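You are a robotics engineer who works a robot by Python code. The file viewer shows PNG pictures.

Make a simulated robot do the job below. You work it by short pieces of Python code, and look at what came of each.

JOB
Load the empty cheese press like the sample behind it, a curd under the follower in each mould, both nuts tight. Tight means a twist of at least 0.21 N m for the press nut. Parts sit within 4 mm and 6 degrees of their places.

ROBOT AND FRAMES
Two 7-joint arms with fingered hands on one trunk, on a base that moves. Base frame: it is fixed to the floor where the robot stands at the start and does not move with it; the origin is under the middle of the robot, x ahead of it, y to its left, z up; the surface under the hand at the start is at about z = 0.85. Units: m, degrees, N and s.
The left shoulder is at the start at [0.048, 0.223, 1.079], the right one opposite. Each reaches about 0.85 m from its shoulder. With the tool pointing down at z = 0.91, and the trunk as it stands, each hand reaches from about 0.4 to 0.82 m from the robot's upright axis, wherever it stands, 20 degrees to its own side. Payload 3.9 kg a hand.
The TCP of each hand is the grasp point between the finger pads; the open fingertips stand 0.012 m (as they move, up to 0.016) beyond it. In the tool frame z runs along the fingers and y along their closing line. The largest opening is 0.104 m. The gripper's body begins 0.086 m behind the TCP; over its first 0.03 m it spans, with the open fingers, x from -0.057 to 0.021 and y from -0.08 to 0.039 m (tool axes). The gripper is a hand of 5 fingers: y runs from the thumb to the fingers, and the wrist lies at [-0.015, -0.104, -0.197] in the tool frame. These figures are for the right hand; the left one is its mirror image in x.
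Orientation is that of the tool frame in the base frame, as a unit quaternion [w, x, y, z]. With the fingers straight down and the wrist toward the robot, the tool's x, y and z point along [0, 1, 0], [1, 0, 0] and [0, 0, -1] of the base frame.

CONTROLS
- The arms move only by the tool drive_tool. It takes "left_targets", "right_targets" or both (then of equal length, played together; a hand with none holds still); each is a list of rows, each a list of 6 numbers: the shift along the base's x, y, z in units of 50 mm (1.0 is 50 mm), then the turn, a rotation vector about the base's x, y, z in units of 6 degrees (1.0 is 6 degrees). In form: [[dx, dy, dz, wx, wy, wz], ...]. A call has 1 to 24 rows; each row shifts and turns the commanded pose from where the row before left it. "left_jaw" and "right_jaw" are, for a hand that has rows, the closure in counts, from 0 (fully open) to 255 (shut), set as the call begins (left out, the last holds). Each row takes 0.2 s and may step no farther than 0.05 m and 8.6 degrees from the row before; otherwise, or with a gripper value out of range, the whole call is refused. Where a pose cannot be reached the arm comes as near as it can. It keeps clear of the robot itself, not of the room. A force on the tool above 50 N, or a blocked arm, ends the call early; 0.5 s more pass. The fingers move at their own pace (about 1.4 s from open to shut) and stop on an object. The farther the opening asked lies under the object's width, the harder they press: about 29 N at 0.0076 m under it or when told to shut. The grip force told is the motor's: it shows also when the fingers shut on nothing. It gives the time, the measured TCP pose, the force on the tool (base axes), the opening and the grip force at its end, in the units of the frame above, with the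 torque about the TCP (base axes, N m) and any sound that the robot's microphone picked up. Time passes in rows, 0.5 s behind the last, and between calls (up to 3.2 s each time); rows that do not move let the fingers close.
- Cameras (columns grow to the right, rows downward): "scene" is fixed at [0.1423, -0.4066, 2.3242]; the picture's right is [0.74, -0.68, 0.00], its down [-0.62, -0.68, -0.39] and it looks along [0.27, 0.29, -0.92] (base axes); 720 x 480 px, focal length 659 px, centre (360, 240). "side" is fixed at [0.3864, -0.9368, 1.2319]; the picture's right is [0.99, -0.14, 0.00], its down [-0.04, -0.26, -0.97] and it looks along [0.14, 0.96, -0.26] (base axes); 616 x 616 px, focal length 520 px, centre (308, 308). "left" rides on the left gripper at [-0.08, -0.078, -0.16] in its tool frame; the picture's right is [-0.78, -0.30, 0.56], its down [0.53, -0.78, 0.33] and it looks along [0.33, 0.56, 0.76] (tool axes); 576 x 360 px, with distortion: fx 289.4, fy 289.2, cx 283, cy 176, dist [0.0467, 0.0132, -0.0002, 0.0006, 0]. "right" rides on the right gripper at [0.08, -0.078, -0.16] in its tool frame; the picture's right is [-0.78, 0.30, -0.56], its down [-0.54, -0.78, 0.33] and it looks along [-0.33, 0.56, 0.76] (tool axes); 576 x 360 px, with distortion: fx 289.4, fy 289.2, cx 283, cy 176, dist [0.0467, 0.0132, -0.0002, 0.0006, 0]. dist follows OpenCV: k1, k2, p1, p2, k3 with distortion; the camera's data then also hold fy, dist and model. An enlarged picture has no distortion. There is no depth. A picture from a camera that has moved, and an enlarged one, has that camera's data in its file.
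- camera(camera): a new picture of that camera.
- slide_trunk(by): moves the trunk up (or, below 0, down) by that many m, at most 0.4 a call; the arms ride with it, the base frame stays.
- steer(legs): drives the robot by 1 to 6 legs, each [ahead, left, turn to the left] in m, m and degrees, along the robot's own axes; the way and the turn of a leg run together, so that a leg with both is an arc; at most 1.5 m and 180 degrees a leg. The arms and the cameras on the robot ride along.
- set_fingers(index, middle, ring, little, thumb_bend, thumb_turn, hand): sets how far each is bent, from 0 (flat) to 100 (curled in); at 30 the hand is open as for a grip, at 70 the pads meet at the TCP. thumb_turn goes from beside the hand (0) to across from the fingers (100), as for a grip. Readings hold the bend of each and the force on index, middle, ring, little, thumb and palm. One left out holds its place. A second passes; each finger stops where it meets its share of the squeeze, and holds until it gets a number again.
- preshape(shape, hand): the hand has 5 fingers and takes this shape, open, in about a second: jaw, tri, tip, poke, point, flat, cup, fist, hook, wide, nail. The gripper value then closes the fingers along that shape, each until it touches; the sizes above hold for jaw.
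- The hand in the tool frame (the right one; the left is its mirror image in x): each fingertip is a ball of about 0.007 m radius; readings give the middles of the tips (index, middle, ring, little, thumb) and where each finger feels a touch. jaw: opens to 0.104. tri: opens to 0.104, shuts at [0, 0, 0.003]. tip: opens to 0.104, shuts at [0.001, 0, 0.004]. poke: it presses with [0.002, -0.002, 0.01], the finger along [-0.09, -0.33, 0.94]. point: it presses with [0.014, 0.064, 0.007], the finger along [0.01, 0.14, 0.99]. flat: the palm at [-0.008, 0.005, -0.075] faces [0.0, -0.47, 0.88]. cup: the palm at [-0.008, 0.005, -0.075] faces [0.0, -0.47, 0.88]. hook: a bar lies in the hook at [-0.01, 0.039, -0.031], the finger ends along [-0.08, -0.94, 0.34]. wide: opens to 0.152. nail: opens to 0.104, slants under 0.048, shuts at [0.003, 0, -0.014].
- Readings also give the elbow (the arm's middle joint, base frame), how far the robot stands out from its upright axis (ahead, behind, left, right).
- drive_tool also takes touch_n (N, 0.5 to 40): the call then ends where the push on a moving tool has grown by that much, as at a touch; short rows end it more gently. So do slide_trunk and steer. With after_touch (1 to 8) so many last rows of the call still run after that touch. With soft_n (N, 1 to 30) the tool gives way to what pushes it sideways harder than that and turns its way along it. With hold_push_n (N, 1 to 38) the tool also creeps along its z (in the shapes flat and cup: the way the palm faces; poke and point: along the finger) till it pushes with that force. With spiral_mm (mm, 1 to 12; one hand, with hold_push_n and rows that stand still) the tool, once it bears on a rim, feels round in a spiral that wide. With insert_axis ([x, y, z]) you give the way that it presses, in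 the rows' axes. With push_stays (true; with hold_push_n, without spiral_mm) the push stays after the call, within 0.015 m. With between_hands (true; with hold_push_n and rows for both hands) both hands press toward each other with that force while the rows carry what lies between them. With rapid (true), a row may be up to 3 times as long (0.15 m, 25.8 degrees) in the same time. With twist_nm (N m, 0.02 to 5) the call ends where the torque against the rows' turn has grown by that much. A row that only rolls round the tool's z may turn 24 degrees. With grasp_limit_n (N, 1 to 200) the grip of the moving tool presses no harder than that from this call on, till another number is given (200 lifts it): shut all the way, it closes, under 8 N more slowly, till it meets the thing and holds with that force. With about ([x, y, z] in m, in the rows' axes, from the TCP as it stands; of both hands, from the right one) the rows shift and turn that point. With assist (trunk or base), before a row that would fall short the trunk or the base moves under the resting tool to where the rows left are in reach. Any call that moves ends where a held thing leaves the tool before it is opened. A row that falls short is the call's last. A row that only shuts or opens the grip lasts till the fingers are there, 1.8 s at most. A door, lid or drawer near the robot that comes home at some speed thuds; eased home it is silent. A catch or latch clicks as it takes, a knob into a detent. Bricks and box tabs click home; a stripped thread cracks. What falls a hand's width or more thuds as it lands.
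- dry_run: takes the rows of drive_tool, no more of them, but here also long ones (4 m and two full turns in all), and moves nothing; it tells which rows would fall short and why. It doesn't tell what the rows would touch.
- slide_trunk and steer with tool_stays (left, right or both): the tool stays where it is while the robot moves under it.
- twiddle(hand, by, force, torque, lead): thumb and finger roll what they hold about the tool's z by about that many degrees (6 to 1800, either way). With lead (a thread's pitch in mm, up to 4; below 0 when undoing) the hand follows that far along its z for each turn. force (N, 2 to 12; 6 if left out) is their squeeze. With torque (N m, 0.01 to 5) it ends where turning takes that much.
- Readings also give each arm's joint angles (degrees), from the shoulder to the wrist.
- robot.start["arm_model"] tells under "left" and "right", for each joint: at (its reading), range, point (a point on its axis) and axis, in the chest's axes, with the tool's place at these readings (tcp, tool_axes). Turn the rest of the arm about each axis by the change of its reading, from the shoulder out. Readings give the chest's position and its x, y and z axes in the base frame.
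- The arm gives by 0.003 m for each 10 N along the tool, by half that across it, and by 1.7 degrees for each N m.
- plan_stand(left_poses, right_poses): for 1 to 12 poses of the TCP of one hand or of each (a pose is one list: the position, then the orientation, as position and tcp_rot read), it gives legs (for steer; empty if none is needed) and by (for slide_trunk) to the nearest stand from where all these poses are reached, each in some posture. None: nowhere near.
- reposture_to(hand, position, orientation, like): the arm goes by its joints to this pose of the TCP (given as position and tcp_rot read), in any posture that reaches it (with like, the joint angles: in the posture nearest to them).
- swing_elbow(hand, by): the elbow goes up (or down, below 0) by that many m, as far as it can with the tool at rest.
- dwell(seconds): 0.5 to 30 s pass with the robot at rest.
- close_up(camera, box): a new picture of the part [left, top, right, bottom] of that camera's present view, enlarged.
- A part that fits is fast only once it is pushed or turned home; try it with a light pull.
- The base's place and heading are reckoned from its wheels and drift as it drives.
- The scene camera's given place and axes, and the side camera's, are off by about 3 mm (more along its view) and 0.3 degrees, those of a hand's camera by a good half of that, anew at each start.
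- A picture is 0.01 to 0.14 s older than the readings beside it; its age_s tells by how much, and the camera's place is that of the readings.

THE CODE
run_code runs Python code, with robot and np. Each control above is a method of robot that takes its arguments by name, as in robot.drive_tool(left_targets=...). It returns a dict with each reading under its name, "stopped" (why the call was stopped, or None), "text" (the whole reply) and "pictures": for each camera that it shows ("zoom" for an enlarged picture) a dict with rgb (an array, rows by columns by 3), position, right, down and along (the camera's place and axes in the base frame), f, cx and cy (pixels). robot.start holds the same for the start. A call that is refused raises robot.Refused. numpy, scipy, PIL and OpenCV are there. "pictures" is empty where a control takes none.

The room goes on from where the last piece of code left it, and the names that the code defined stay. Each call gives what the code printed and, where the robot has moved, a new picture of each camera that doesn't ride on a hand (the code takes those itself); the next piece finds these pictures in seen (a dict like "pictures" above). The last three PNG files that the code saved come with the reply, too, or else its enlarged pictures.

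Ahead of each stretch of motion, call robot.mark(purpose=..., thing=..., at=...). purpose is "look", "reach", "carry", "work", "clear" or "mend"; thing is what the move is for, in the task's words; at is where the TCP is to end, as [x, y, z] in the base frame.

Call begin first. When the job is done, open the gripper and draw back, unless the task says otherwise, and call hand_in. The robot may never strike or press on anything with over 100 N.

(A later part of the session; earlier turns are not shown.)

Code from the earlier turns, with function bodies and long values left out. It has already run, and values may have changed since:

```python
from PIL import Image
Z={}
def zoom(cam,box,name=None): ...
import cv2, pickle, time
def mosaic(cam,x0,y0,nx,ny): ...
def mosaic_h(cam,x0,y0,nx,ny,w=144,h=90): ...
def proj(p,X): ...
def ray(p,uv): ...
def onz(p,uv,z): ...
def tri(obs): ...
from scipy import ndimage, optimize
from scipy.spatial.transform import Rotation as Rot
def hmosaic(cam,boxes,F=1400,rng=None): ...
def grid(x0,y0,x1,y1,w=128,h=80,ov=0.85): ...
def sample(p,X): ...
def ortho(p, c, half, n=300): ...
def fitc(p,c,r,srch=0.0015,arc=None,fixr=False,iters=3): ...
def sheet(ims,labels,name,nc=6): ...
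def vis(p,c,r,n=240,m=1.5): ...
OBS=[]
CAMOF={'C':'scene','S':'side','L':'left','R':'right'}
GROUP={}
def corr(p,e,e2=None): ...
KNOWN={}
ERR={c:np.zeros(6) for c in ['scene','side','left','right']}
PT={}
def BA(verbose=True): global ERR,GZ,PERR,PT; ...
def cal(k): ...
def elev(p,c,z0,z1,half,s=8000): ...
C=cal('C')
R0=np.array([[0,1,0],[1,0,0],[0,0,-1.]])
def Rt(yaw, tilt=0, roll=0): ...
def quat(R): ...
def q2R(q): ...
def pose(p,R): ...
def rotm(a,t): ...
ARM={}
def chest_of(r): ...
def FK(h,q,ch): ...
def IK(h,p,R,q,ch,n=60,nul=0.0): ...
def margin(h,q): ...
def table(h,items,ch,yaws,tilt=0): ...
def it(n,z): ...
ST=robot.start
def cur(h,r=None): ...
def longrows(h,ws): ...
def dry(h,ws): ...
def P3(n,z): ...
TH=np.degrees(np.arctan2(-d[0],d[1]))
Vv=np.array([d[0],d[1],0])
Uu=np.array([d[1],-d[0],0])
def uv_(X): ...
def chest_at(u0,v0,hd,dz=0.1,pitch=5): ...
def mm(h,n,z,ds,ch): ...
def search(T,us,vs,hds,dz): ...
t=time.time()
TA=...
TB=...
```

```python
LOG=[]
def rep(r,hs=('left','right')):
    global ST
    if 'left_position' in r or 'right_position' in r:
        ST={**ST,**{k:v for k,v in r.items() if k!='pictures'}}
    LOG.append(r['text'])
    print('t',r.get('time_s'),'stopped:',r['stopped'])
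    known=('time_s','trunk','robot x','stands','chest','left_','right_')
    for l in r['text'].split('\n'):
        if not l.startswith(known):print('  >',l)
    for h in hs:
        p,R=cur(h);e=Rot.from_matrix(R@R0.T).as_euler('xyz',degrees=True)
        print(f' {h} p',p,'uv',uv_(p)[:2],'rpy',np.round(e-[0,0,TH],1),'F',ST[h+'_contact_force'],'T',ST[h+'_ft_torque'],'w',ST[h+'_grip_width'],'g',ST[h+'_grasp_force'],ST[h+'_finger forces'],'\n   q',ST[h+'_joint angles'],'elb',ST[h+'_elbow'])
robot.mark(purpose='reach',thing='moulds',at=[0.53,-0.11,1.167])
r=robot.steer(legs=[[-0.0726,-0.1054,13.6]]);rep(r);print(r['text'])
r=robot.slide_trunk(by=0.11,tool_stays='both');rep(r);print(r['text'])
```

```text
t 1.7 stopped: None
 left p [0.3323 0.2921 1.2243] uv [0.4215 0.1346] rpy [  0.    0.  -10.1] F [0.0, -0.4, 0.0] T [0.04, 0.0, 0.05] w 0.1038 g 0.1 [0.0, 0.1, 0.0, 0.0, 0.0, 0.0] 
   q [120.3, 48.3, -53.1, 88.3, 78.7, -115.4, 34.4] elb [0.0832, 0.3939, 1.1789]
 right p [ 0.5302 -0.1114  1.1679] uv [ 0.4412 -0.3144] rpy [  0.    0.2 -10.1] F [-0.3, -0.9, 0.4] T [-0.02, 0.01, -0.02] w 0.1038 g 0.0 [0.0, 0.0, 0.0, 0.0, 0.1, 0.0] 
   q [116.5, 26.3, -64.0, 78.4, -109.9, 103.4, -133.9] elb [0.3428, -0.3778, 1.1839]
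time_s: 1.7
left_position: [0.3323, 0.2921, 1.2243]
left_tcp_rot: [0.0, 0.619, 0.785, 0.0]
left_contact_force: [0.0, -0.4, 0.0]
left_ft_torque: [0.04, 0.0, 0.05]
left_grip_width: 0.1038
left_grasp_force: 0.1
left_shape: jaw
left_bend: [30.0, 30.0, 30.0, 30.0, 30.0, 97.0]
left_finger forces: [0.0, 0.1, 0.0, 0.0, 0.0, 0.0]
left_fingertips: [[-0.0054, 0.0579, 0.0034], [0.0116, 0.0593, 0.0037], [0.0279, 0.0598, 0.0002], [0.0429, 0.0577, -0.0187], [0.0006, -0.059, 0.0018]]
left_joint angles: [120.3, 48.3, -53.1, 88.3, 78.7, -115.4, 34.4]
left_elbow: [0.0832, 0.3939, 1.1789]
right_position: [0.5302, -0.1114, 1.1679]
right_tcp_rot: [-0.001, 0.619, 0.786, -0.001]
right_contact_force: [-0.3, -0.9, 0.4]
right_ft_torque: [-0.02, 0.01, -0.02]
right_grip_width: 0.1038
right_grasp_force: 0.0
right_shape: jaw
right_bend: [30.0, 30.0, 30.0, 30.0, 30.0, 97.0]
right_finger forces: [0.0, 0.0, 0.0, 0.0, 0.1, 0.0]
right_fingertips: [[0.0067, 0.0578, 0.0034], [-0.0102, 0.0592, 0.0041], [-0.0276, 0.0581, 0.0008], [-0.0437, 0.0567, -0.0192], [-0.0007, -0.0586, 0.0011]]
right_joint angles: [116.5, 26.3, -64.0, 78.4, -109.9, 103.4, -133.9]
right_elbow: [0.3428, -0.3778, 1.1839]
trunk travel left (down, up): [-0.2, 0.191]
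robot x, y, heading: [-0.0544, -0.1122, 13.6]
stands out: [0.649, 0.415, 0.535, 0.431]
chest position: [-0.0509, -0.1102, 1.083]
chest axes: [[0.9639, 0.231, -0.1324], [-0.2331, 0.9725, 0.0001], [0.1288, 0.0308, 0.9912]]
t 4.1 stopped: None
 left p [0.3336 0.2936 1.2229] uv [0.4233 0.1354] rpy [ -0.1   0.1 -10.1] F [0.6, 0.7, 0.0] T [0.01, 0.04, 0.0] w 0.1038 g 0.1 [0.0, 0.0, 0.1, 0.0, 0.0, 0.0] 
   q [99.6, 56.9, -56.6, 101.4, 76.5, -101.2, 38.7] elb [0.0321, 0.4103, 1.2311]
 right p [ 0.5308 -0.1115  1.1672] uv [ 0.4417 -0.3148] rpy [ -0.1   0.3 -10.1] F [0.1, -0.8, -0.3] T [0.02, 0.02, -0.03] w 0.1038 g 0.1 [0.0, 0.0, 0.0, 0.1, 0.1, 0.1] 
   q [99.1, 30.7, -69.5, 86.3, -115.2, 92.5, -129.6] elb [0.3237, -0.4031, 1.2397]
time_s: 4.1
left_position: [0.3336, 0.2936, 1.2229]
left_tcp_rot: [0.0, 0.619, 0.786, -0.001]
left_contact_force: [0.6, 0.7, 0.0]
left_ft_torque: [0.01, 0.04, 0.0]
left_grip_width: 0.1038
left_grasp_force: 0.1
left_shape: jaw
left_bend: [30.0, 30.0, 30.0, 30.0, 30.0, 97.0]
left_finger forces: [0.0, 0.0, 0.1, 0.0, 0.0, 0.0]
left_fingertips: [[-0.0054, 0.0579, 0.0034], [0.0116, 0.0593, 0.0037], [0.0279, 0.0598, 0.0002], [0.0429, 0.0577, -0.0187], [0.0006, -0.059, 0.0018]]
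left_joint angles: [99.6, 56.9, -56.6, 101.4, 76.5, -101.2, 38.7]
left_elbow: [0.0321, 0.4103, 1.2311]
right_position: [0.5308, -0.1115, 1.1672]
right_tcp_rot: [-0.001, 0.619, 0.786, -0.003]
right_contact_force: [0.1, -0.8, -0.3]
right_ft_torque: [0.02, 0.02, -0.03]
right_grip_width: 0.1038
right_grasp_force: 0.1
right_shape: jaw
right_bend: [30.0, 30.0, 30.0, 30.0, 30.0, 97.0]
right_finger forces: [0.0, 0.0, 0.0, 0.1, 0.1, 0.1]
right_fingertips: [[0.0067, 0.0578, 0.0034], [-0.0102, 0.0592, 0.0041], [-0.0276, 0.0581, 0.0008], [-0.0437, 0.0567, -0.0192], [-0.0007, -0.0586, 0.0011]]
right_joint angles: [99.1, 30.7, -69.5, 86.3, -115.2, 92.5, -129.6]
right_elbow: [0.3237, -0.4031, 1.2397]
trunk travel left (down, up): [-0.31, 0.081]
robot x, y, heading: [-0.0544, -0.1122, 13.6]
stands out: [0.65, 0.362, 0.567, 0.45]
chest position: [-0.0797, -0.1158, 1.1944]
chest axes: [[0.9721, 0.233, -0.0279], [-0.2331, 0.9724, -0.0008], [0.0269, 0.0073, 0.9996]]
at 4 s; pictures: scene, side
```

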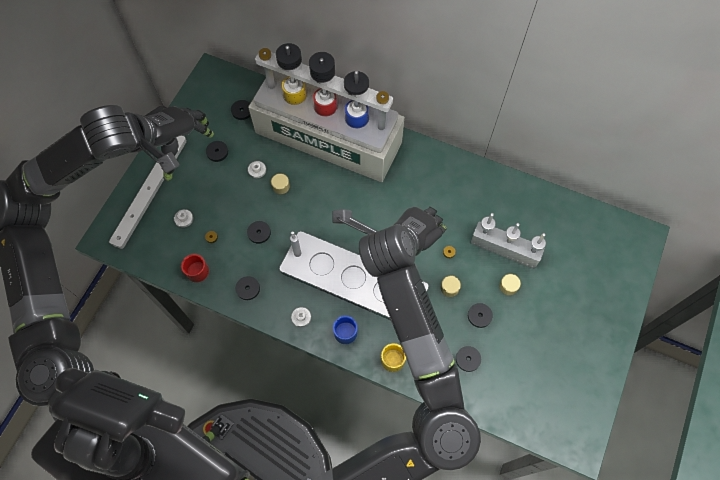

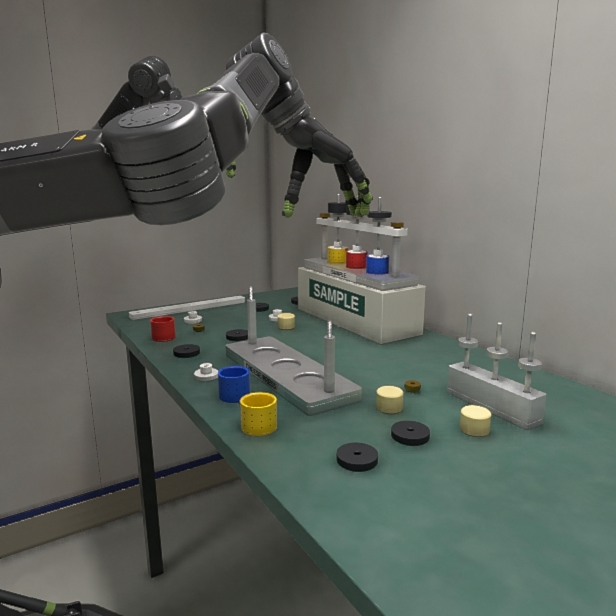

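```python
EPOCH={'C':0,'S':0,'L':0,'R':0};NOW=1
DR={0:np.zeros(3)}
def drift(p,d):
    if d is None: return p
    Rz=rotm(np.array([0,0,1.]),d[2]);q=dict(p)
    q['position']=Rz@p['position']+np.array([d[0],d[1],0])
    for k in('right','down','along'):q[k]=Rz@p[k]
    return q
def BA(verbose=1,show=()):
    global ERR,PT,GZ,PERR,DR
    names=sorted({o[0] for o in OBS});pics=sorted({o[1] for o in OBS if CAMOF[o[1]] in('left','right')})
    groups=sorted({GROUP[n] for n in names if n in GROUP});cams=list(ERR);eps=list(range(NOW))
    X0=[]
    for n in names:
        ob=[(Z[o[1]],o[2]) for o in OBS if o[0]==n]
        X0.append(PT[n] if n in PT else KNOWN[n][0] if n in KNOWN else tri(ob)[0])
    X0=np.array(X0)
    g0=[np.mean([X0[i,2] for i,n in enumerate(names) if GROUP.get(n)==g]) for g in groups]
    x0=np.r_[np.concatenate([ERR[c] for c in cams]),np.concatenate([PERR.get(k,np.zeros(6)) for k in pics]),np.concatenate([DR.get(e,np.zeros(3)) for e in eps]),X0.ravel(),g0]
    lite={k:{a:b for a,b in Z[k].items() if a!='rgb'} for k in {o[1] for o in OBS}}
    def un(x):
        E={c:x[6*i:6*i+6] for i,c in enumerate(cams)};o=24
        P={c:x[o+6*i:o+6*i+6] for i,c in enumerate(pics)};o+=6*len(pics)
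        D={e:x[o+3*e:o+3*e+3] for e in eps};o+=3*len(eps)
        X=dict(zip(names,x[o:o+3*len(names)].reshape(-1,3)));o+=3*len(names)
        return E,P,D,X,dict(zip(groups,x[o:]))
    by={k:[o for o in OBS if o[1]==k] for k in lite}
    UV={k:np.array([o[2] for o in v]) for k,v in by.items()};SG={k:np.array([o[3] for o in v])[:,None] for k,v in by.items()}
    def f(x,det=False):
        E,P,D,X,G=un(x);r=[];DD=[]
        for k,os_ in by.items():
            q=drift(corr(lite[k],E[CAMOF[k]],P.get(k)),D.get(EPOCH[k]))
            d=proj(q,np.array([X[o[0]] for o in os_]))-UV[k]
            r.append((d/SG[k]).ravel())
            if det: DD+=[(o[0],k,dd,o[3]) for o,dd in zip(os_,d)]
        if det:return DD
        for c in cams:
            s=1 if c in('scene','side') else 0.55
            r.append(E[c]/(s*np.array([.003,.003,.005]+[np.radians(.3)]*3)))
        for k in pics:r.append(P[k]/np.array([.0003]*3+[np.radians(.08)]*3))
        for e in eps:r.append(D[e]/np.array([.01,.01,np.radians(1)]))
        r.append([(X[n][2]-G[GROUP[n]])/0.0001 for n in names if n in GROUP])
        for n,(v,s) in KNOWN.items():
            if n in X:r.append((X[n]-v)/s)
        return np.concatenate(r)
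    s=optimize.least_squares(f,x0,x_scale=1e-3,loss='soft_l1',f_scale=2.5,max_nfev=25)
    ERR,PERR,DR,Xs,GZ=un(s.x);PT.update(Xs)
    if verbose:
        cov=np.sqrt(np.diag(np.linalg.inv(s.jac.T@s.jac)));sE,_,_,sX,_=un(cov)
        for c in cams:print(c,np.round(ERR[c][:3]*1000,1),np.round(np.degrees(ERR[c][3:]),2),'+-',np.round(sE[c][:3]*1000,1),np.round(np.degrees(sE[c][3:]),2))
        for k in pics[-8:] if verbose<2 else pics:print(k,np.round(PERR[k][:3]*1000,2),np.round(np.degrees(PERR[k][3:]),2))
        print('drift',{e:(np.round(d[:2]*1000,1),round(np.degrees(d[2]),2)) for e,d in DR.items()})
        for n in (names if verbose>1 else show):print(n,PT[n],np.round(sX[n]*1000,1))
        print([(a,b,np.round(d,1)) for a,b,d,sg in f(s.x,True) if np.linalg.norm(d)>2.5*sg])
def cal(k): return drift(corr(Z[k],ERR[CAMOF[k]],PERR.get(k)),DR.get(EPOCH[k]))
def calp(p,cam):
    q=corr(p,ERR[cam]);return drift(q,DR[0]) if cam in('scene','side') else q
SZ={'scene':(720,480),'side':(616,616),'left':(576,360),'right':(576,360)}
def pix(p,X):
    d=np.asarray(X)-p['position'];z=d@p['along'];x,y=d@p['right']/z,d@p['down']/z
    if 'dist' in p:
        r2=x*x+y*y;k=1+p['dist'][0]*r2+p['dist'][1]*r2*r2;x,y=x*k,y*k
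    return np.array([p['cx']+p['f']*x,p['cy']+p['f']*y]),z
def base_pic(cam): return robot.camera(camera=cam)['pictures'][cam]
def zoomat(cam,b,X,rad,edge=0.0):
    uv,z=pix(calp(b,cam),X);W,H=SZ[cam]
    if z<=0.02:return None
    rp=rad*b['f']/z*np.linalg.norm(X-b['position'])/z
    if not(edge*rp<uv[0]<W-edge*rp and edge*rp<uv[1]<H-edge*rp):return None
    h=min(H,max(H/6,2*rp));w=h*W/H
    x0=np.clip(uv[0]-w/2,0,W-w);y0=np.clip(uv[1]-h/2,0,H-h)
    return zoom(cam,[int(x0),int(y0),int(x0+w),int(y0+h)])
def fitq(p,c,r,srch=0.003,arc=None,fixr=True,pol=None):
    # coarse search of the centre, then fine fit; also gives the share of the rim that fits
    p=dict(p);p['rgb']=p['rgb'].astype(np.float32);p['f32']=p['rgb'];c=np.array(c,float)
    st=0.00025;n=int((r+srch+0.001)/st);s=np.arange(-n,n+1)*st
    X=np.stack([c[0]+s[:,None]+0*s[None,:],c[1]+0*s[:,None]+s[None,:],np.full((len(s),)*2,c[2])],-1)
    I=np.sqrt(np.clip(sample(p,X),1,255))
    gx=ndimage.gaussian_filter(I,(1,1,0),order=(1,0,0));gy=ndimage.gaussian_filter(I,(1,1,0),order=(0,1,0))
    th=np.radians(np.linspace(0,360,90,endpoint=False) if arc is None else np.linspace(arc[0],arc[1],70));m=int(srch/st)
    sc_=np.zeros((2*m+1,)*2)
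    for t_ in th:
        i=n+int(round(r*np.cos(t_)/st));j=n+int(round(r*np.sin(t_)/st))
        g=np.linalg.norm(gx[i-m:i+m+1,j-m:j+m+1]*np.cos(t_)+gy[i-m:i+m+1,j-m:j+m+1]*np.sin(t_),axis=2)
        sc_+=np.minimum(g,0.5)
    i,j=np.unravel_index(sc_.argmax(),sc_.shape);c[0]+=(i-m)*st;c[1]+=(j-m)*st
    c,rr,e=fitc(p,c,r,0.0007,arc=arc,fixr=fixr)
    return c,rr,e
RAD={'w':.0281,'nut':.0141,'c':.0216,'f':.0111,'m':.0271,'s':.0294,'snut':.0140}
GONE=set()
GROUP['wL4']='w'
def survey(cam,key,names=None,add=True,srch=0.003,emax=0.07,out='a.png',skip=()):
    b=base_pic(cam);v={a:x for a,x in b.items() if a not in('rgb','dist','fy','model')};v.update(f=1400.,cx=0.,cy=0.)
    Z[key]=v;CAMOF[key]=cam;EPOCH[key]=NOW;ims=[];lab=[];res={}
    for n in names or [n for n in PT if GROUP.get(n) in RAD and n not in GONE and n not in skip]:
        r=RAD[GROUP[n]];p=zoomat(cam,b,PT[n],r*1.2+srch,0.3)
        if p is None:continue
        q=calp(p,cam);c,rr,e=fitq(q,PT[n],r,srch,fixr=False)
        ok=e<emax and abs(rr-r)<0.00035
        ims.append(vis(q,c,rr,200));lab.append(f'{n} {rr*1000:.1f} {e:.2f} {"ok" if ok else "X"}')
        if ok:
            res[n]=c-PT[n]
            if add:OBS.append((n,key,proj(calp(v,cam),c),0.4))
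    if ims and out:sheet(ims,lab,out,8)
    print(key,{n:list(np.round(d[:2]*1000,1).tolist()) for n,d in res.items()})
    return b
OBS.append(('wL4','C',proj(C,PT['wL4']),0.5))
PT0={k:v.copy() for k,v in PT.items()}
bl=survey('left','L1',srch=0.008,out='a.png');br=survey('right','R1',srch=0.008,out='b.png')
Image.fromarray(np.concatenate([bl['rgb'],br['rgb']],1)).save('c.png')
```

```text
L1 {'cL': [-1.0, 0.9], 'f2': [-1.0, 1.2], 'f3': [-1.0, 1.0], 'nutL': [-1.0, 1.2], 'snutL': [-1.0, 0.6], 'wL1': [-1.2, 1.3], 'wL2': [-1.1, 1.0], 'wL3': [-0.9, 0.9], 'wL4': [-1.0, 0.9]}
R1 {'cR1': [-0.4, 0.6], 'cR2': [-0.5, 0.9], 'nutR': [-0.6, 0.8], 'sM': [-0.8, 0.4], 'sR': [-0.6, 0.4], 'wR1': [-0.3, 0.7], 'wR2': [-0.2, 0.3]}
at 4 s; pictures: a.png, b.png, c.png
```

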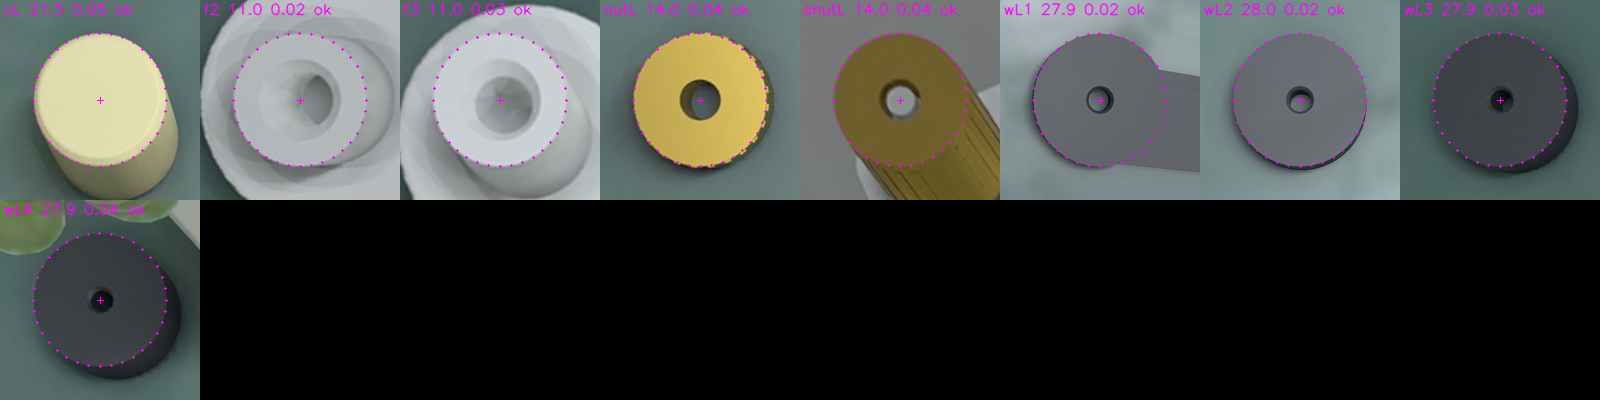

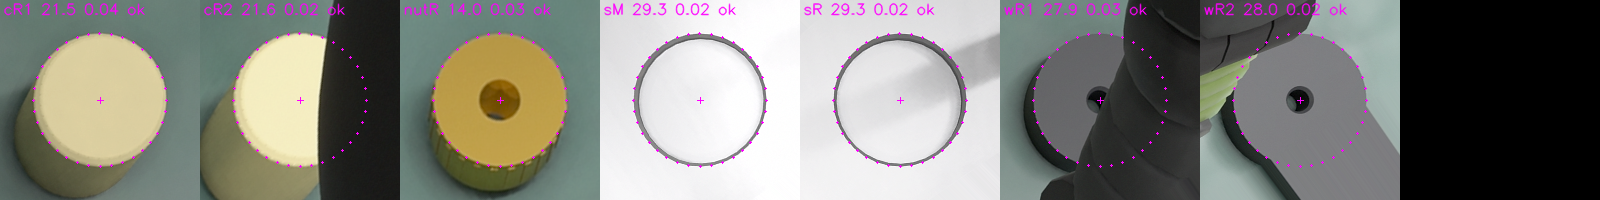

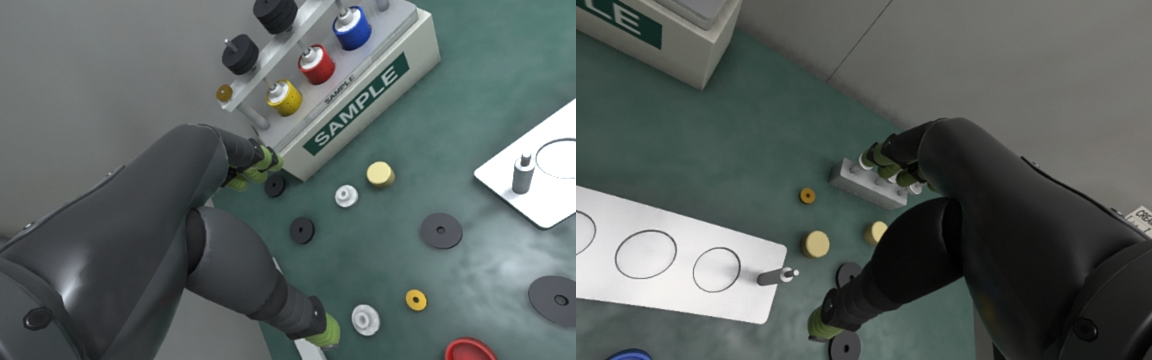

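```python
OBS[:]=[o for o in OBS if not(o[0]=='wL3' and o[1]=='S')]
t=time.time();BA(1,['mY','mR','sL','sM','sR']);print(time.time()-t)
robot.mark(purpose='reach',thing='yellow mould',at=list(P3('mY',0.89)))
r=robot.preshape(shape='tri',hand='right');rep(r,['right']);print(ST['right_fingertips'],ST['right_bend'])
robot.mark(purpose='reach',thing='red mould',at=list(P3('mR',0.89)))
r=robot.preshape(shape='tri',hand='left');rep(r,['left']);print(ST['left_fingertips'],ST['left_bend'])
p=zoom('side',[265,120,385,240],'a')
```

```text
scene [ 1.6  0.2 -1.1] [-0.37 -0.24 -0.17] +- [1.9 1.8 3.5] [0.07 0.07 0.09]
side [-0.5 -1.3 -1.3] [-0.04  0.14  0.15] +- [1.9 1.9 2.9] [0.03 0.09 0.04]
left [-0.5 -1.1  0.3] [-0.03 -0.04 -0.15] +- [1.3 1.3 1.6] [0.1  0.09 0.1 ]
right [-1.4  1.  -0.1] [-0.06  0.04  0.11] +- [1.3 1.2 1.5] [0.1  0.11 0.1 ]
L [ 0.02  0.05 -0.01] [0.01 0.   0.  ]
L1 [ 0.02 -0.05  0.03] [-0.02 -0.02  0.03]
R [-0.03 -0.04 -0.02] [-0.01  0.03  0.  ]
R1 [-0.02  0.05 -0.01] [ 0.02 -0.02 -0.03]
drift {0: (array([-0.5,  0.4]), np.float64(0.04))}
mY [ 0.4153 -0.2132  0.8967] [1.5 1.4 2.1]
mR [0.2185 0.2539 0.8967] [1.6 1.7 2.1]
sL [0.4452 0.0627 0.8738] [1.5 1.4 2.2]
sM [ 0.4781 -0.0124  0.8737] [1.5 1.3 2.2]
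sR [ 0.511  -0.0876  0.8737] [1.5 1.4 2.2]
[]
0.652611494064331
t 5.0 stopped: None
 right p [ 0.5309 -0.111   1.1671] uv [ 0.442  -0.3143] rpy [ -0.1   0.3 -10.1] F [0.6, 0.1, 0.6] T [0.01, 0.01, 0.03] w 0.1019 g 0.0 [0.1, 0.1, 0.0, 0.0, 0.0, 0.1] 
   q [99.1, 30.6, -69.5, 86.2, -115.2, 92.5, -129.5] elb [0.3222, -0.4061, 1.2397]
[[0.0075, 0.0574, 0.003], [-0.009, 0.0589, 0.0034], [-0.0253, -0.0065, -0.052], [-0.0367, -0.0099, -0.0564], [-0.0007, -0.0586, 0.0011]] [31.0, 30.0, 93.0, 92.0, 30.0, 97.0]
t 5.9 stopped: None
 left p [0.3336 0.2935 1.2233] uv [0.4232 0.1353] rpy [ -0.1   0.1 -10.1] F [0.3, -0.4, -0.4] T [0.01, -0.02, -0.01] w 0.1022 g 0.0 [0.1, 0.0, 0.1, 0.1, 0.1, 0.0] 
   q [99.6, 56.9, -56.6, 101.4, 76.5, -101.2, 38.7] elb [0.0321, 0.4103, 1.2311]
[[-0.0079, 0.0583, 0.0026], [0.0095, 0.0591, 0.0034], [0.0247, -0.0076, -0.0491], [0.0369, -0.0089, -0.0556], [0.0006, -0.059, 0.0018]] [31.0, 30.0, 92.0, 92.0, 30.0, 97.0]
at 6 s; pictures: scene, side, a.png
```

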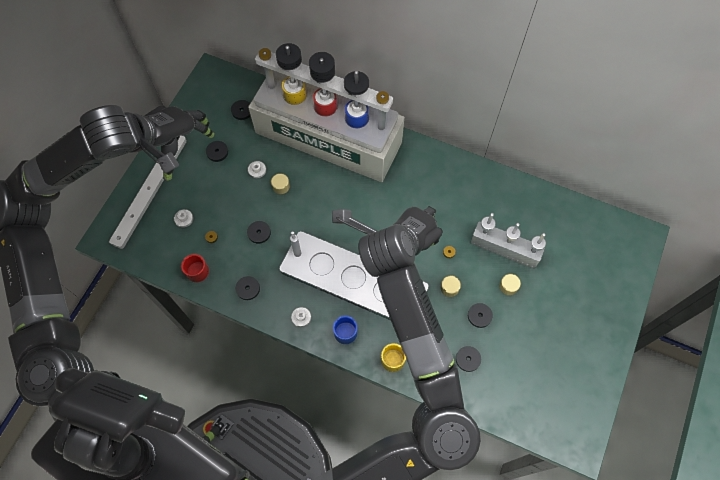

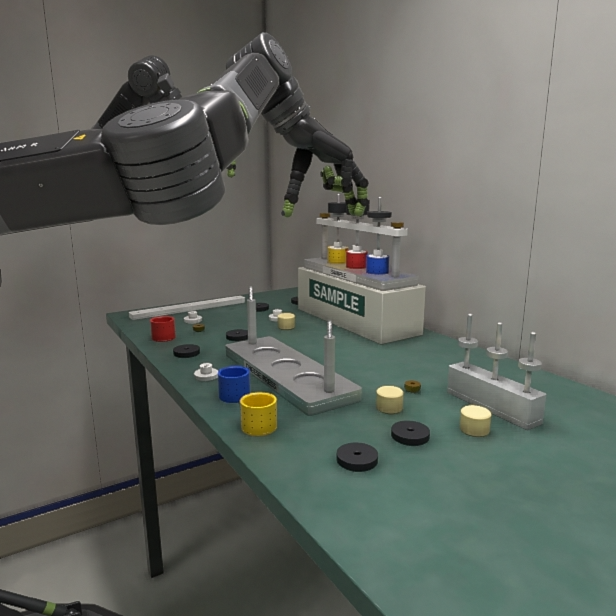

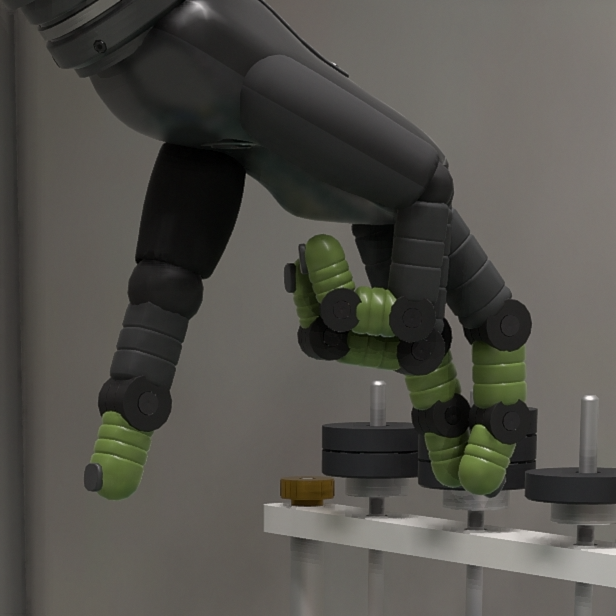

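```python
from scipy.spatial.transform import Slerp
def Rd(dl): return Rt(TH+dl)
def mkpath(h,ws,v=0.042,w=7.5,vend=0.012,blend=0.04,start=None):
    # ws: list of (pos, R[, blend]); smooth rows through the waypoints
    p0,R0_=start or cur(h)
    Ps=[p0]+[np.array(a[0],float) for a in ws];Rs=[R0_]+[a[1] for a in ws]
    rv=[np.zeros(3)]
    for a,b in zip(Rs[:-1],Rs[1:]):rv.append(rv[-1]+Rot.from_matrix(b@a.T).as_rotvec())
    k=v/np.radians(w)
    Q=np.array([np.r_[p,r*k] for p,r in zip(Ps,rv)])
    nrm=lambda d:np.maximum(np.linalg.norm(d[...,:3],axis=-1),np.linalg.norm(d[...,3:],axis=-1))
    pts_=[Q[0]]
    for i in range(1,len(Q)-1):
        a,b=Q[i]-Q[i-1],Q[i+1]-Q[i];la,lb=nrm(a),nrm(b);bl=ws[i-1][2] if len(ws[i-1])>2 else blend
        ra=min(bl,la*(0.5 if i>1 else 0.7));rb=min(bl,lb*(0.5 if i<len(Q)-2 else 0.7))
        A=Q[i]-a/max(la,1e-9)*ra;B=Q[i]+b/max(lb,1e-9)*rb
        for t_ in np.linspace(0,1,12):pts_.append((1-t_)**2*A+2*t_*(1-t_)*Q[i]+t_**2*B)
    pts_.append(Q[-1]);pts_=np.array(pts_)
    s=np.r_[0,np.cumsum(nrm(np.diff(pts_,axis=0)))];L=s[-1]
    for n in range(1,200):
        st=np.array([min(v,0.018*(i+1),vend*(n-i)**1.0) for i in range(n)])
        if st.sum()>=L:break
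    ss=np.cumsum(st*L/st.sum());out=[]
    for x in ss:
        q=np.array([np.interp(x,s,pts_[:,j]) for j in range(6)])
        out.append((q[:3],Rot.from_rotvec(q[3:]/k).as_matrix()@R0_))
    out[-1]=(Ps[-1],Rs[-1])
    return out
def simq(h,poses):
    q=np.radians(ST[h+'_joint angles']);ch=chest_of(ST);worst=(99,0);emax=0
    for p,R in poses:
        q,e=IK(h,p,R,q,ch,n=30);m=margin(h,q);emax=max(emax,e)
        if m.min()<worst[0]:worst=(round(m.min()),int(m.argmin()+1))
    return worst,round(emax,4),np.round(np.degrees(q)),FK(h,q,ch)[2][3]
def cnt(w): return int(round(np.clip(255*(1-w/0.104),0,255)))
def go(h,ws,jaw=None,check=True,pad=0,quiet=False,pk={},**kw):
    poses=mkpath(h,ws,**pk);rows=longrows(h,poses)+[[0.]*6]*pad
    if check:
        t_=robot.dry_run(**{h+'_targets':rows[:24]})['text']
        if 'every row is in reach' not in t_: print('NOT MOVED:',t_);raise RuntimeError('reach')
    for i in range(0,len(rows),24):
        a={h+'_targets':rows[i:i+24],**kw}
        if jaw is not None and i==0:a[h+'_jaw']=jaw
        r=robot.drive_tool(**a);print(len(rows),'rows',end=' ');rep(r,[h])
        if r['stopped']:break
    return r
def mark(pu,th,at): robot.mark(purpose=pu,thing=th,at=[round(float(v),4) for v in at])
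def table2(h,items,ds):
    ch=chest_of(ST);print(h,' '*6,' '.join(f'{y:4d}' for y in ds))
    for n,z in items:
        out=[]
        for y in ds:
            q,e=IK(h,P3(n,z),Rd(y),np.radians(ST[h+'_joint angles']),ch,nul=0.5);m=margin(h,q)
            out.append(f'{min(m.min(),99):2.0f}j{m.argmin()+1}' if e<1e-3 else '   .')
        print(f'{n+"@"+str(z):12s}',' '.join(out))
table2('left',[('mR',.89),('cL',.88),('f2',.87),('f3',.87),('bar3',.86),('bar3',1.0),('nutL',.86),('sL',.92),('sM',.9),('sM',1.02),('postL',1.0)],range(-90,31,10))
table2('right',[('mY',.89),('mB',.89),('cR1',.88),('cR2',.88),('f1',.87),('nutR',.86),('sL',.9),('sL',1.0),('sM',.92),('sR',.9),('sR',1.0),('postR',1.0)],range(-50,51,10))
```

```text
left         -90  -80  -70  -60  -50  -40  -30  -20  -10    0   10   20   30
mR@0.89      33j4 30j4 26j4 22j4 18j4 15j4 12j4  9j4  7j4  6j4  6j4  6j4  7j4
cL@0.88         .    . 28j4 41j4 50j4 56j4 60j2 61j2 58j6 53j6 48j6 42j6 37j6
f2@0.87      39j6 47j6 52j5 55j4 50j4 45j4 41j4 38j4 35j4 33j4 31j4 31j4 31j4
f3@0.87         .    .    . 18j4 35j4 45j4 52j4 57j4 60j4 60j6 55j6 49j6 44j6
bar3@0.86    23j6 31j6 39j6 47j5 47j5 49j5 56j5 61j4 56j4 53j4 50j4 48j4 48j4
bar3@1.0     13j6 20j6 27j6 35j6 43j6 51j6 56j6 55j4 51j4 47j4 45j4 43j4 41j6
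nutL@0.86    48j6 52j4 48j4 43j4 39j4 35j4 32j4 29j4 27j4 26j4 25j4 26j4 27j4
sL@0.92      48j6 52j2 54j2 53j4 50j4 48j4 46j6 41j6 35j6 30j6 26j6 22j6 19j6
sM@0.9       37j2 39j2 41j2 41j2 41j2 40j2 39j2 37j2 34j2 31j6 26j6 22j6 19j6
sM@1.02      38j2 40j2 41j2 42j2 42j2 41j2 40j2 37j6 33j6 29j6 25j6 22j6 19j6
postL@1.0    40j6 45j6 48j6 47j4 43j4 41j4 39j4 38j4 34j6 30j6 26j6 22j6 20j6
right         -50  -40  -30  -20  -10    0   10   20   30   40   50
mY@0.89      24j6 23j4 21j4 20j5 20j4 21j4 23j4 26j4 11j7    .    .
mB@0.89      25j6 27j6 27j4 25j4 23j5 21j5 23j5 25j4 27j4 23j7  4j7
cR1@0.88     40j5 39j5 39j5 41j5 40j7 24j7  3j7    .    .    .    .
cR2@0.88        .    .    .    .    .    .    .    .    .    .    .
f1@0.87      20j2 23j2 26j2 30j2 27j5 23j5 20j5 21j5 25j5 31j5 30j7
nutR@0.86       .    . 17j4 22j4 15j7    .    .    .    .    .    .
sL@0.9       15j2 19j2 22j2 26j2 29j2 33j2 35j2 37j2 34j7 16j7    .
sL@1.0       16j2 20j2 24j2 27j2 31j2 34j2 37j2 39j2 29j7 12j7    .
sM@0.92      29j2 32j2 36j2 38j5 36j5 36j5 39j5 39j7 23j7  3j7    .
sR@0.9       32j6 36j6 35j5 33j5 33j5 35j5 41j5 28j7  9j7    .    .
sR@1.0       28j6 32j6 36j6 41j6 44j5 47j5 38j7 23j7  6j7    .    .
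postR@1.0    29j6 33j6 38j6 43j6 45j5 42j7 28j7 12j7    .    .    .
at 6 s; pictures: none, as the robot has not moved
```

```python
def UV(u,v,z): return u*Uu+v*Vv+np.array([0,0,z])
ws=[(UV(0.305,-0.358,1.04),Rd(8)),(P3('mY',0.925),Rd(10))]
print(simq('right',mkpath('right',ws)))
mark('reach','yellow mould',P3('mY',0.888))
r=go('right',ws,jaw=cnt(0.076))
print(ST['right_fingertips'])
b=survey('right','R2',out='a.png')
Image.fromarray(b['rgb']).resize((1152,720),Image.LANCZOS).save('b.png')
```

```text
((20, 4), np.float64(0.0002), array([  67.,   63.,  -75.,  123., -128.,   61., -135.]), array([ 0.2236, -0.5647,  1.1292]))
10 rows t 9.0 stopped: None
  > right joints allow a turn about the tool's z of: [320.0, -20.0]
 right p [ 0.4144 -0.2168  0.9269] uv [ 0.2929 -0.3646] rpy [ 0.1 -0.4  9.7] F [-1.0, -1.0, -0.7] T [0.01, 0.0, 0.0] w 0.077 g 0.1 [0.0, 0.0, 0.0, 0.0, 0.1, 0.1] 
   q [66.1, 64.0, -74.5, 123.7, -128.6, 61.3, -134.9] elb [0.2198, -0.5679, 1.1296]
[[0.0087, 0.0449, 0.0041], [-0.0097, 0.0452, 0.0047], [-0.0252, -0.0068, -0.0553], [-0.0357, -0.0082, -0.0626], [-0.0006, -0.046, 0.0025]]
R2 {'mB': [1.0, 1.1], 'sM': [1.1, 1.2], 'sR': [1.1, 1.1]}
at 9 s; pictures: scene, side, a.png, b.png
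```

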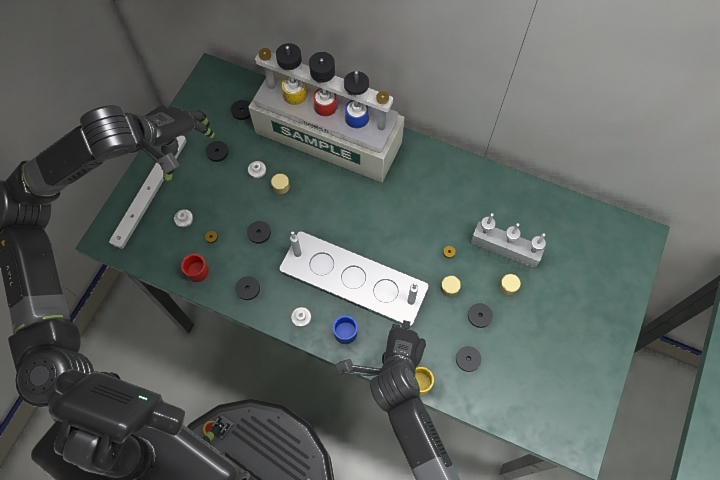

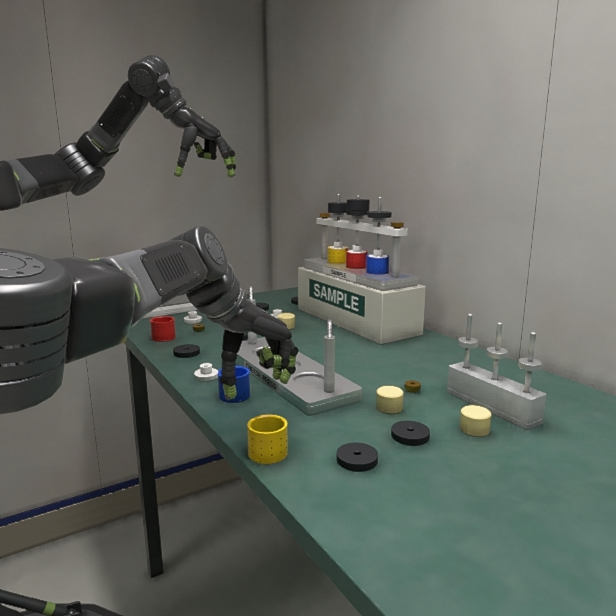

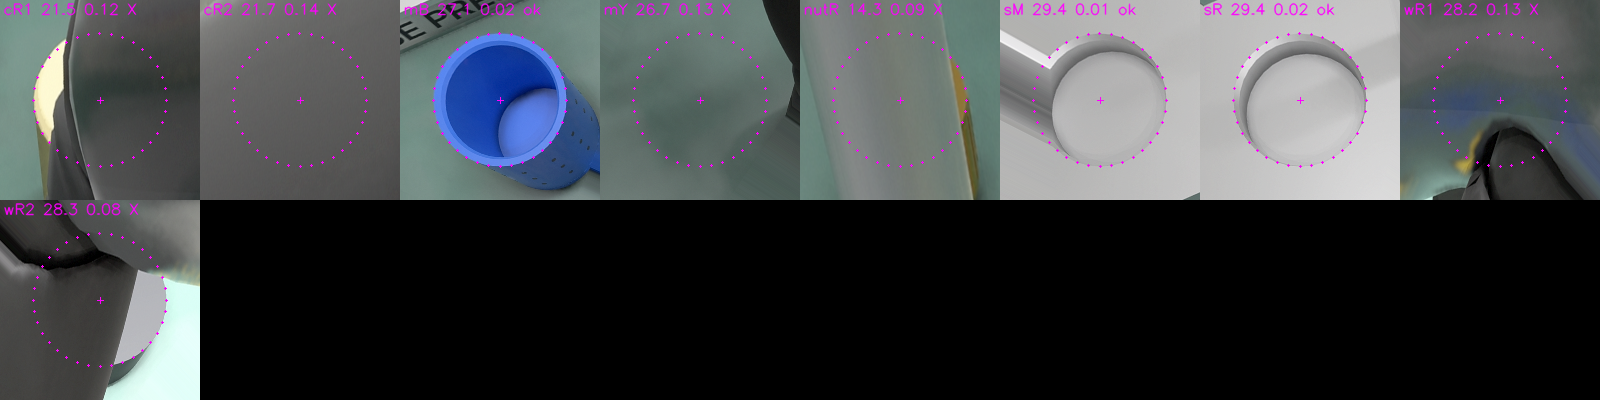

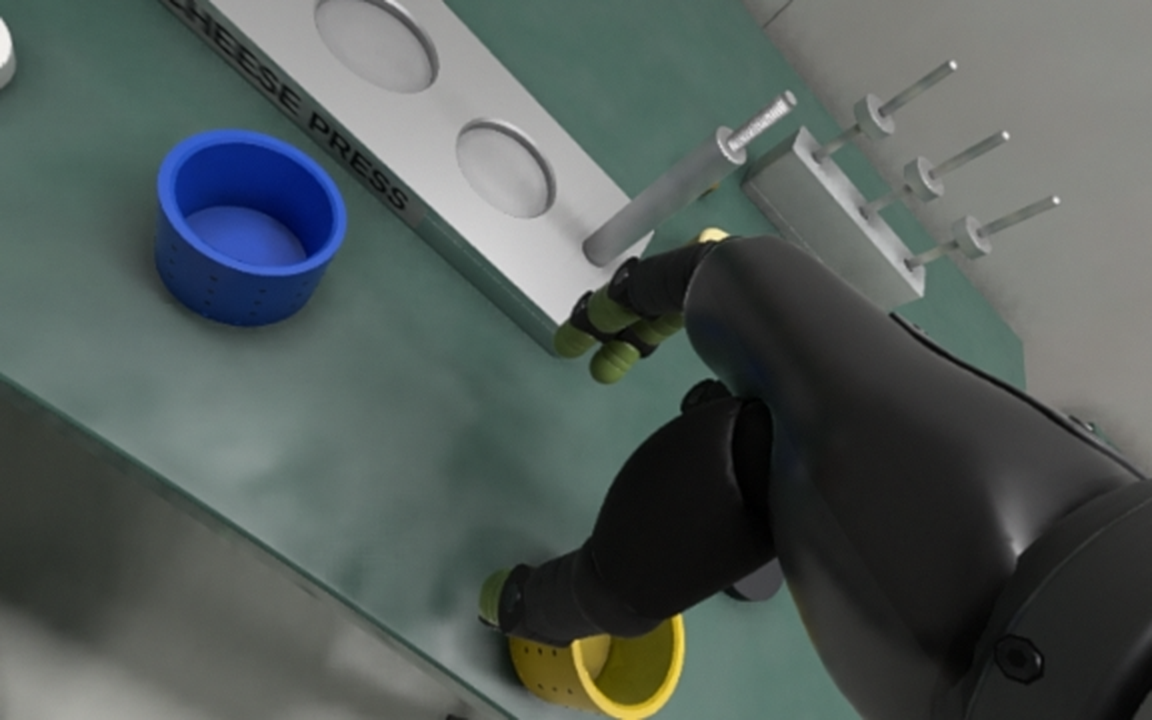

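```python
print(LOG[-1])
bs=base_pic('scene');bd=base_pic('side')
X,e=tri([(calp(bs,'scene'),(422,378)),(calp(bd,'side'),(267,424))]);print(X,e,uv_(X))
X[2]=PT['mY'][2]
ims=[];lab=[]
for cam,bb in [('scene',bs),('side',bd),('right',b)]:
    q=calp(zoomat(cam,bb,X,0.045),cam);c,rr,e=fitq(q,X,0.0271,0.008,fixr=False);print(cam,c,uv_(c),rr,e)
    ims.append(vis(q,c,rr,400));lab.append(cam)
sheet(ims,lab,'a.png',3)
def check_scene(out='b.png'):
    bs=base_pic('scene');ims=[];lab=[];res={}
    for n in [n for n in PT if GROUP.get(n) in RAD and n not in GONE]:
        r=RAD[GROUP[n]];q=calp(zoomat('scene',bs,PT[n],r*1.5),'scene');c,rr,e=fitq(q,PT[n],r,0.003,fixr=False)
        ok=e<0.07 and abs(rr-r)<0.00035
        res[n]=np.round((c-PT[n])[:2]*1000,1).tolist() if ok else 'X'
        ims.append(vis(q,c,rr,160));lab.append(n)
    print(res)
    if out:sheet(ims,lab,out,8)
check_scene()
```

```text
time_s: 9.0
left_position: [0.3325, 0.2917, 1.224]
left_tcp_rot: [0.0, 0.619, 0.786, -0.001]
left_contact_force: [-0.8, -0.2, -0.1]
left_ft_torque: [0.02, 0.0, 0.0]
left_grip_width: 0.1022
left_grasp_force: 0.1
left_shape: tri
left_bend: [31.0, 30.0, 95.0, 96.0, 30.0, 97.0]
left_finger forces: [0.0, 0.0, 0.0, 0.0, 0.1, 0.0]
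left_fingertips: [[-0.0079, 0.0583, 0.0026], [0.0095, 0.0591, 0.0034], [0.0246, -0.0068, -0.0554], [0.0363, -0.0079, -0.062], [0.0, -0.06, 0.0024]]
left_joint angles: [99.6, 56.8, -56.6, 101.2, 76.4, -101.2, 38.6]
left_elbow: [0.0257, 0.4101, 1.2315]
right_position: [0.4144, -0.2168, 0.9269]
right_tcp_rot: [0.001, 0.475, 0.88, 0.003]
right_contact_force: [-1.0, -1.0, -0.7]
right_ft_torque: [0.01, 0.0, 0.0]
right_grip_width: 0.077
right_grasp_force: 0.1
right_shape: tri
right_bend: [41.0, 41.0, 95.0, 96.0, 40.0, 99.0]
right_finger forces: [0.0, 0.0, 0.0, 0.0, 0.1, 0.1]
right_fingertips: [[0.0087, 0.0449, 0.0041], [-0.0097, 0.0452, 0.0047], [-0.0252, -0.0068, -0.0553], [-0.0357, -0.0082, -0.0626], [-0.0006, -0.046, 0.0025]]
right_joint angles: [66.1, 64.0, -74.5, 123.7, -128.6, 61.3, -134.9]
right_elbow: [0.2198, -0.5679, 1.1296]
right joints allow a turn about the tool's z of: [320.0, -20.0]
trunk travel left (down, up): [-0.31, 0.081]
robot x, y, heading: [-0.0545, -0.1122, 13.6]
stands out: [0.552, 0.362, 0.566, 0.579]
chest position: [-0.0801, -0.1182, 1.1951]
chest axes: [[0.9721, 0.233, -0.0271], [-0.2331, 0.9724, -0.0001], [0.0263, 0.0064, 0.9996]]
[ 0.4247 -0.2897  0.8964] [np.float64(0.0019566699080554766), np.float64(0.0019566699080553708)] [ 0.2731 -0.4356  0.8964]
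scene [ 0.4234 -0.2908  0.8967] [ 0.2715 -0.436   0.8967] 0.027008437297542758 0.01366123751200214
side [ 0.4234 -0.2908  0.8967] [ 0.2715 -0.436   0.8967] 0.027048996975004923 0.02892365307019105
right [ 0.4243 -0.2901  0.8967] [ 0.2726 -0.4358  0.8967] 0.02705029445892325 0.005357024580675163
{'cL': [0.0, 0.0], 'cR1': [-0.0, 0.0], 'cR2': [0.0, -0.0], 'f1': [0.0, 0.0], 'f2': [0.0, 0.0], 'f3': [-0.0, 0.0], 'mB': [0.0, 0.0], 'mR': [0.0, 0.0], 'mY': 'X', 'nutL': [0.0, -0.0], 'nutR': [0.0, 0.0], 'sL': [-0.0, -0.0], 'sM': [-0.0, -0.0], 'sR': [-0.0, 0.0], 'snutL': [-0.0, 0.1], 'snutR': [-0.0, 0.0], 'wL1': [0.0, -0.0], 'wL2': [0.0, -0.0], 'wL3': [-0.0, 0.0], 'wR1': [-0.0, -0.0], 'wR2': [-0.0, 0.0], 'wL4': [-0.0, -0.0]}
at 9 s; pictures: a.png, b.png
```

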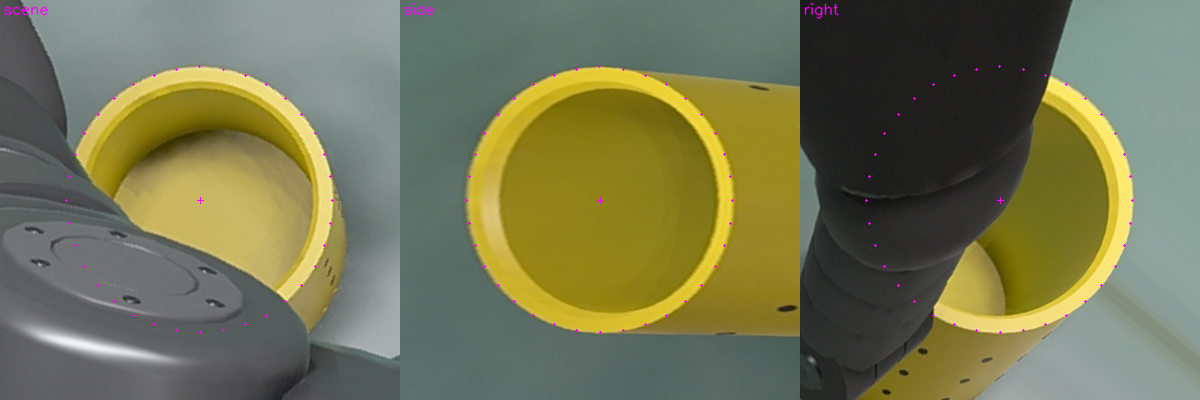

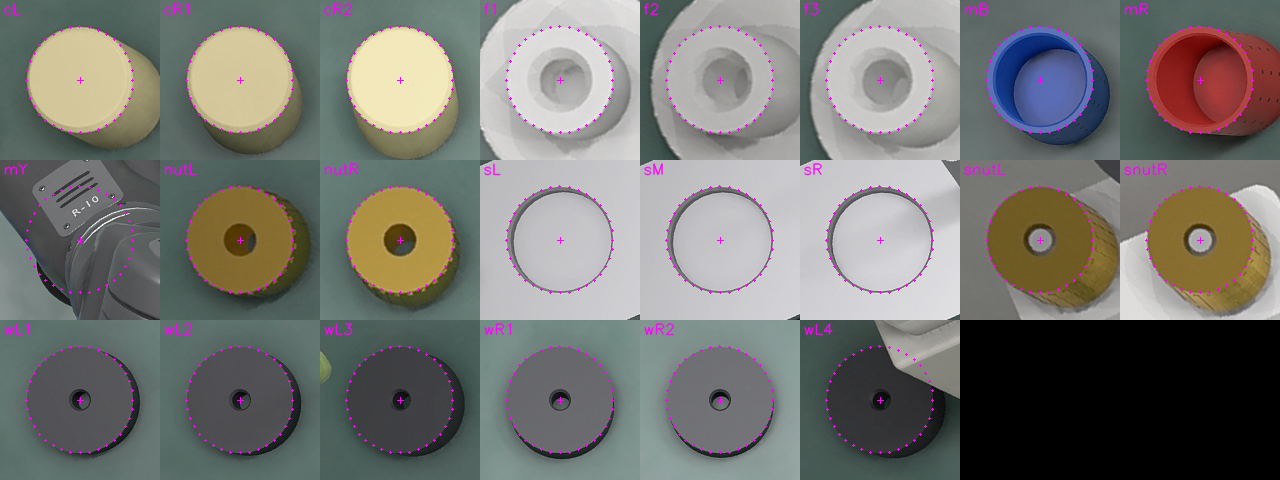

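```python
X=np.array([0.4234,-0.2908,PT['mY'][2]]);PT['mY2']=X;GROUP['mY2']='m';GONE.add('mY')
def addfixed(names,cams=('scene','side')):
    for cam in cams:
        bb=base_pic(cam);key={'scene':'C','side':'S'}[cam]
        for n in names:
            r=RAD[GROUP[n]];q=calp(zoomat(cam,bb,PT[n],r*1.5),cam);c,rr,e=fitq(q,PT[n],r,0.003,fixr=False)
            if e<0.1 and abs(rr-r)<0.00035:OBS.append((n,key,proj(cal(key),c),0.4))
            else:print('skip',n,cam,rr,e)
addfixed(['mY2']);survey('right','R2',['mY2'],out=None)
BA(1,['mY2','sL'])
ws=[(P3('mY2',0.926),Rd(0),0.015),(P3('mY2',0.888),Rd(0))]
print(simq('right',mkpath('right',ws)))
mark('reach','yellow mould',P3('mY2',0.888))
r=go('right',ws,pk=dict(v=0.025,vend=0.008))
print('err',(cur('right')[0]-P3('mY2',0.888))*1000)
b=survey('right','R3',['mY2','mB','sR'],out='a.png')
Image.fromarray(b['rgb']).resize((1152,720),Image.LANCZOS).save('b.png')
```

```text
R2 {'mY2': [1.0, 0.8]}
scene [ 1.  -0.   0.8] [-0.36 -0.24 -0.18] +- [1.8 1.8 2.4] [0.07 0.07 0.09]
side [-0.8 -2.3  0.7] [-0.04  0.13  0.14] +- [1.6 1.5 1.9] [0.03 0.09 0.04]
left [-0.7 -1.   0.3] [-0.04 -0.04 -0.16] +- [1.2 1.3 1.6] [0.1  0.09 0.09]
right [-1.9  1.1 -0.7] [-0.03  0.05  0.11] +- [1.3 1.1 1.4] [0.08 0.09 0.08]
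L [0.01 0.03 0.01] [0.01 0.01 0.  ]
L1 [ 0.03 -0.03  0.01] [-0.02 -0.02  0.03]
R [-0.01 -0.04 -0.04] [-0.01  0.02  0.  ]
R1 [ 0.04  0.1  -0.02] [ 0.04 -0.04 -0.03]
R2 [-0.07 -0.08  0.02] [-0.02 -0.    0.  ]
drift {0: (array([-0.6,  0.5]), np.float64(0.04))}
mY2 [ 0.4232 -0.2896  0.8977] [1.2 1.1 1.6]
sL [0.4449 0.0632 0.8748] [1.3 1.2 1.6]
[]
((20, 4), np.float64(0.0002), array([  60.,   72.,  -76.,  122., -134.,   54., -130.]), array([ 0.1799, -0.6013,  1.1371]))
6 rows t 10.7 stopped: None
  > right joints allow a turn about the tool's z of: [320.0, -20.0]
 right p [ 0.4216 -0.2861  0.8871] uv [ 0.2717 -0.431 ] rpy [0.1 0.2 0.3] F [0.1, 0.3, 0.3] T [0.0, 0.0, 0.03] w 0.077 g 0.0 [0.1, 0.1, 0.0, 0.0, 0.0, 0.0] 
   q [60.3, 72.5, -76.9, 121.6, -134.4, 53.8, -129.8] elb [0.1811, -0.6037, 1.1391]
err [-1.5698  3.5393 -0.9   ]
R3 {'mY2': [-1.0, -1.3]}
at 11 s; pictures: scene, side, a.png, b.png
```

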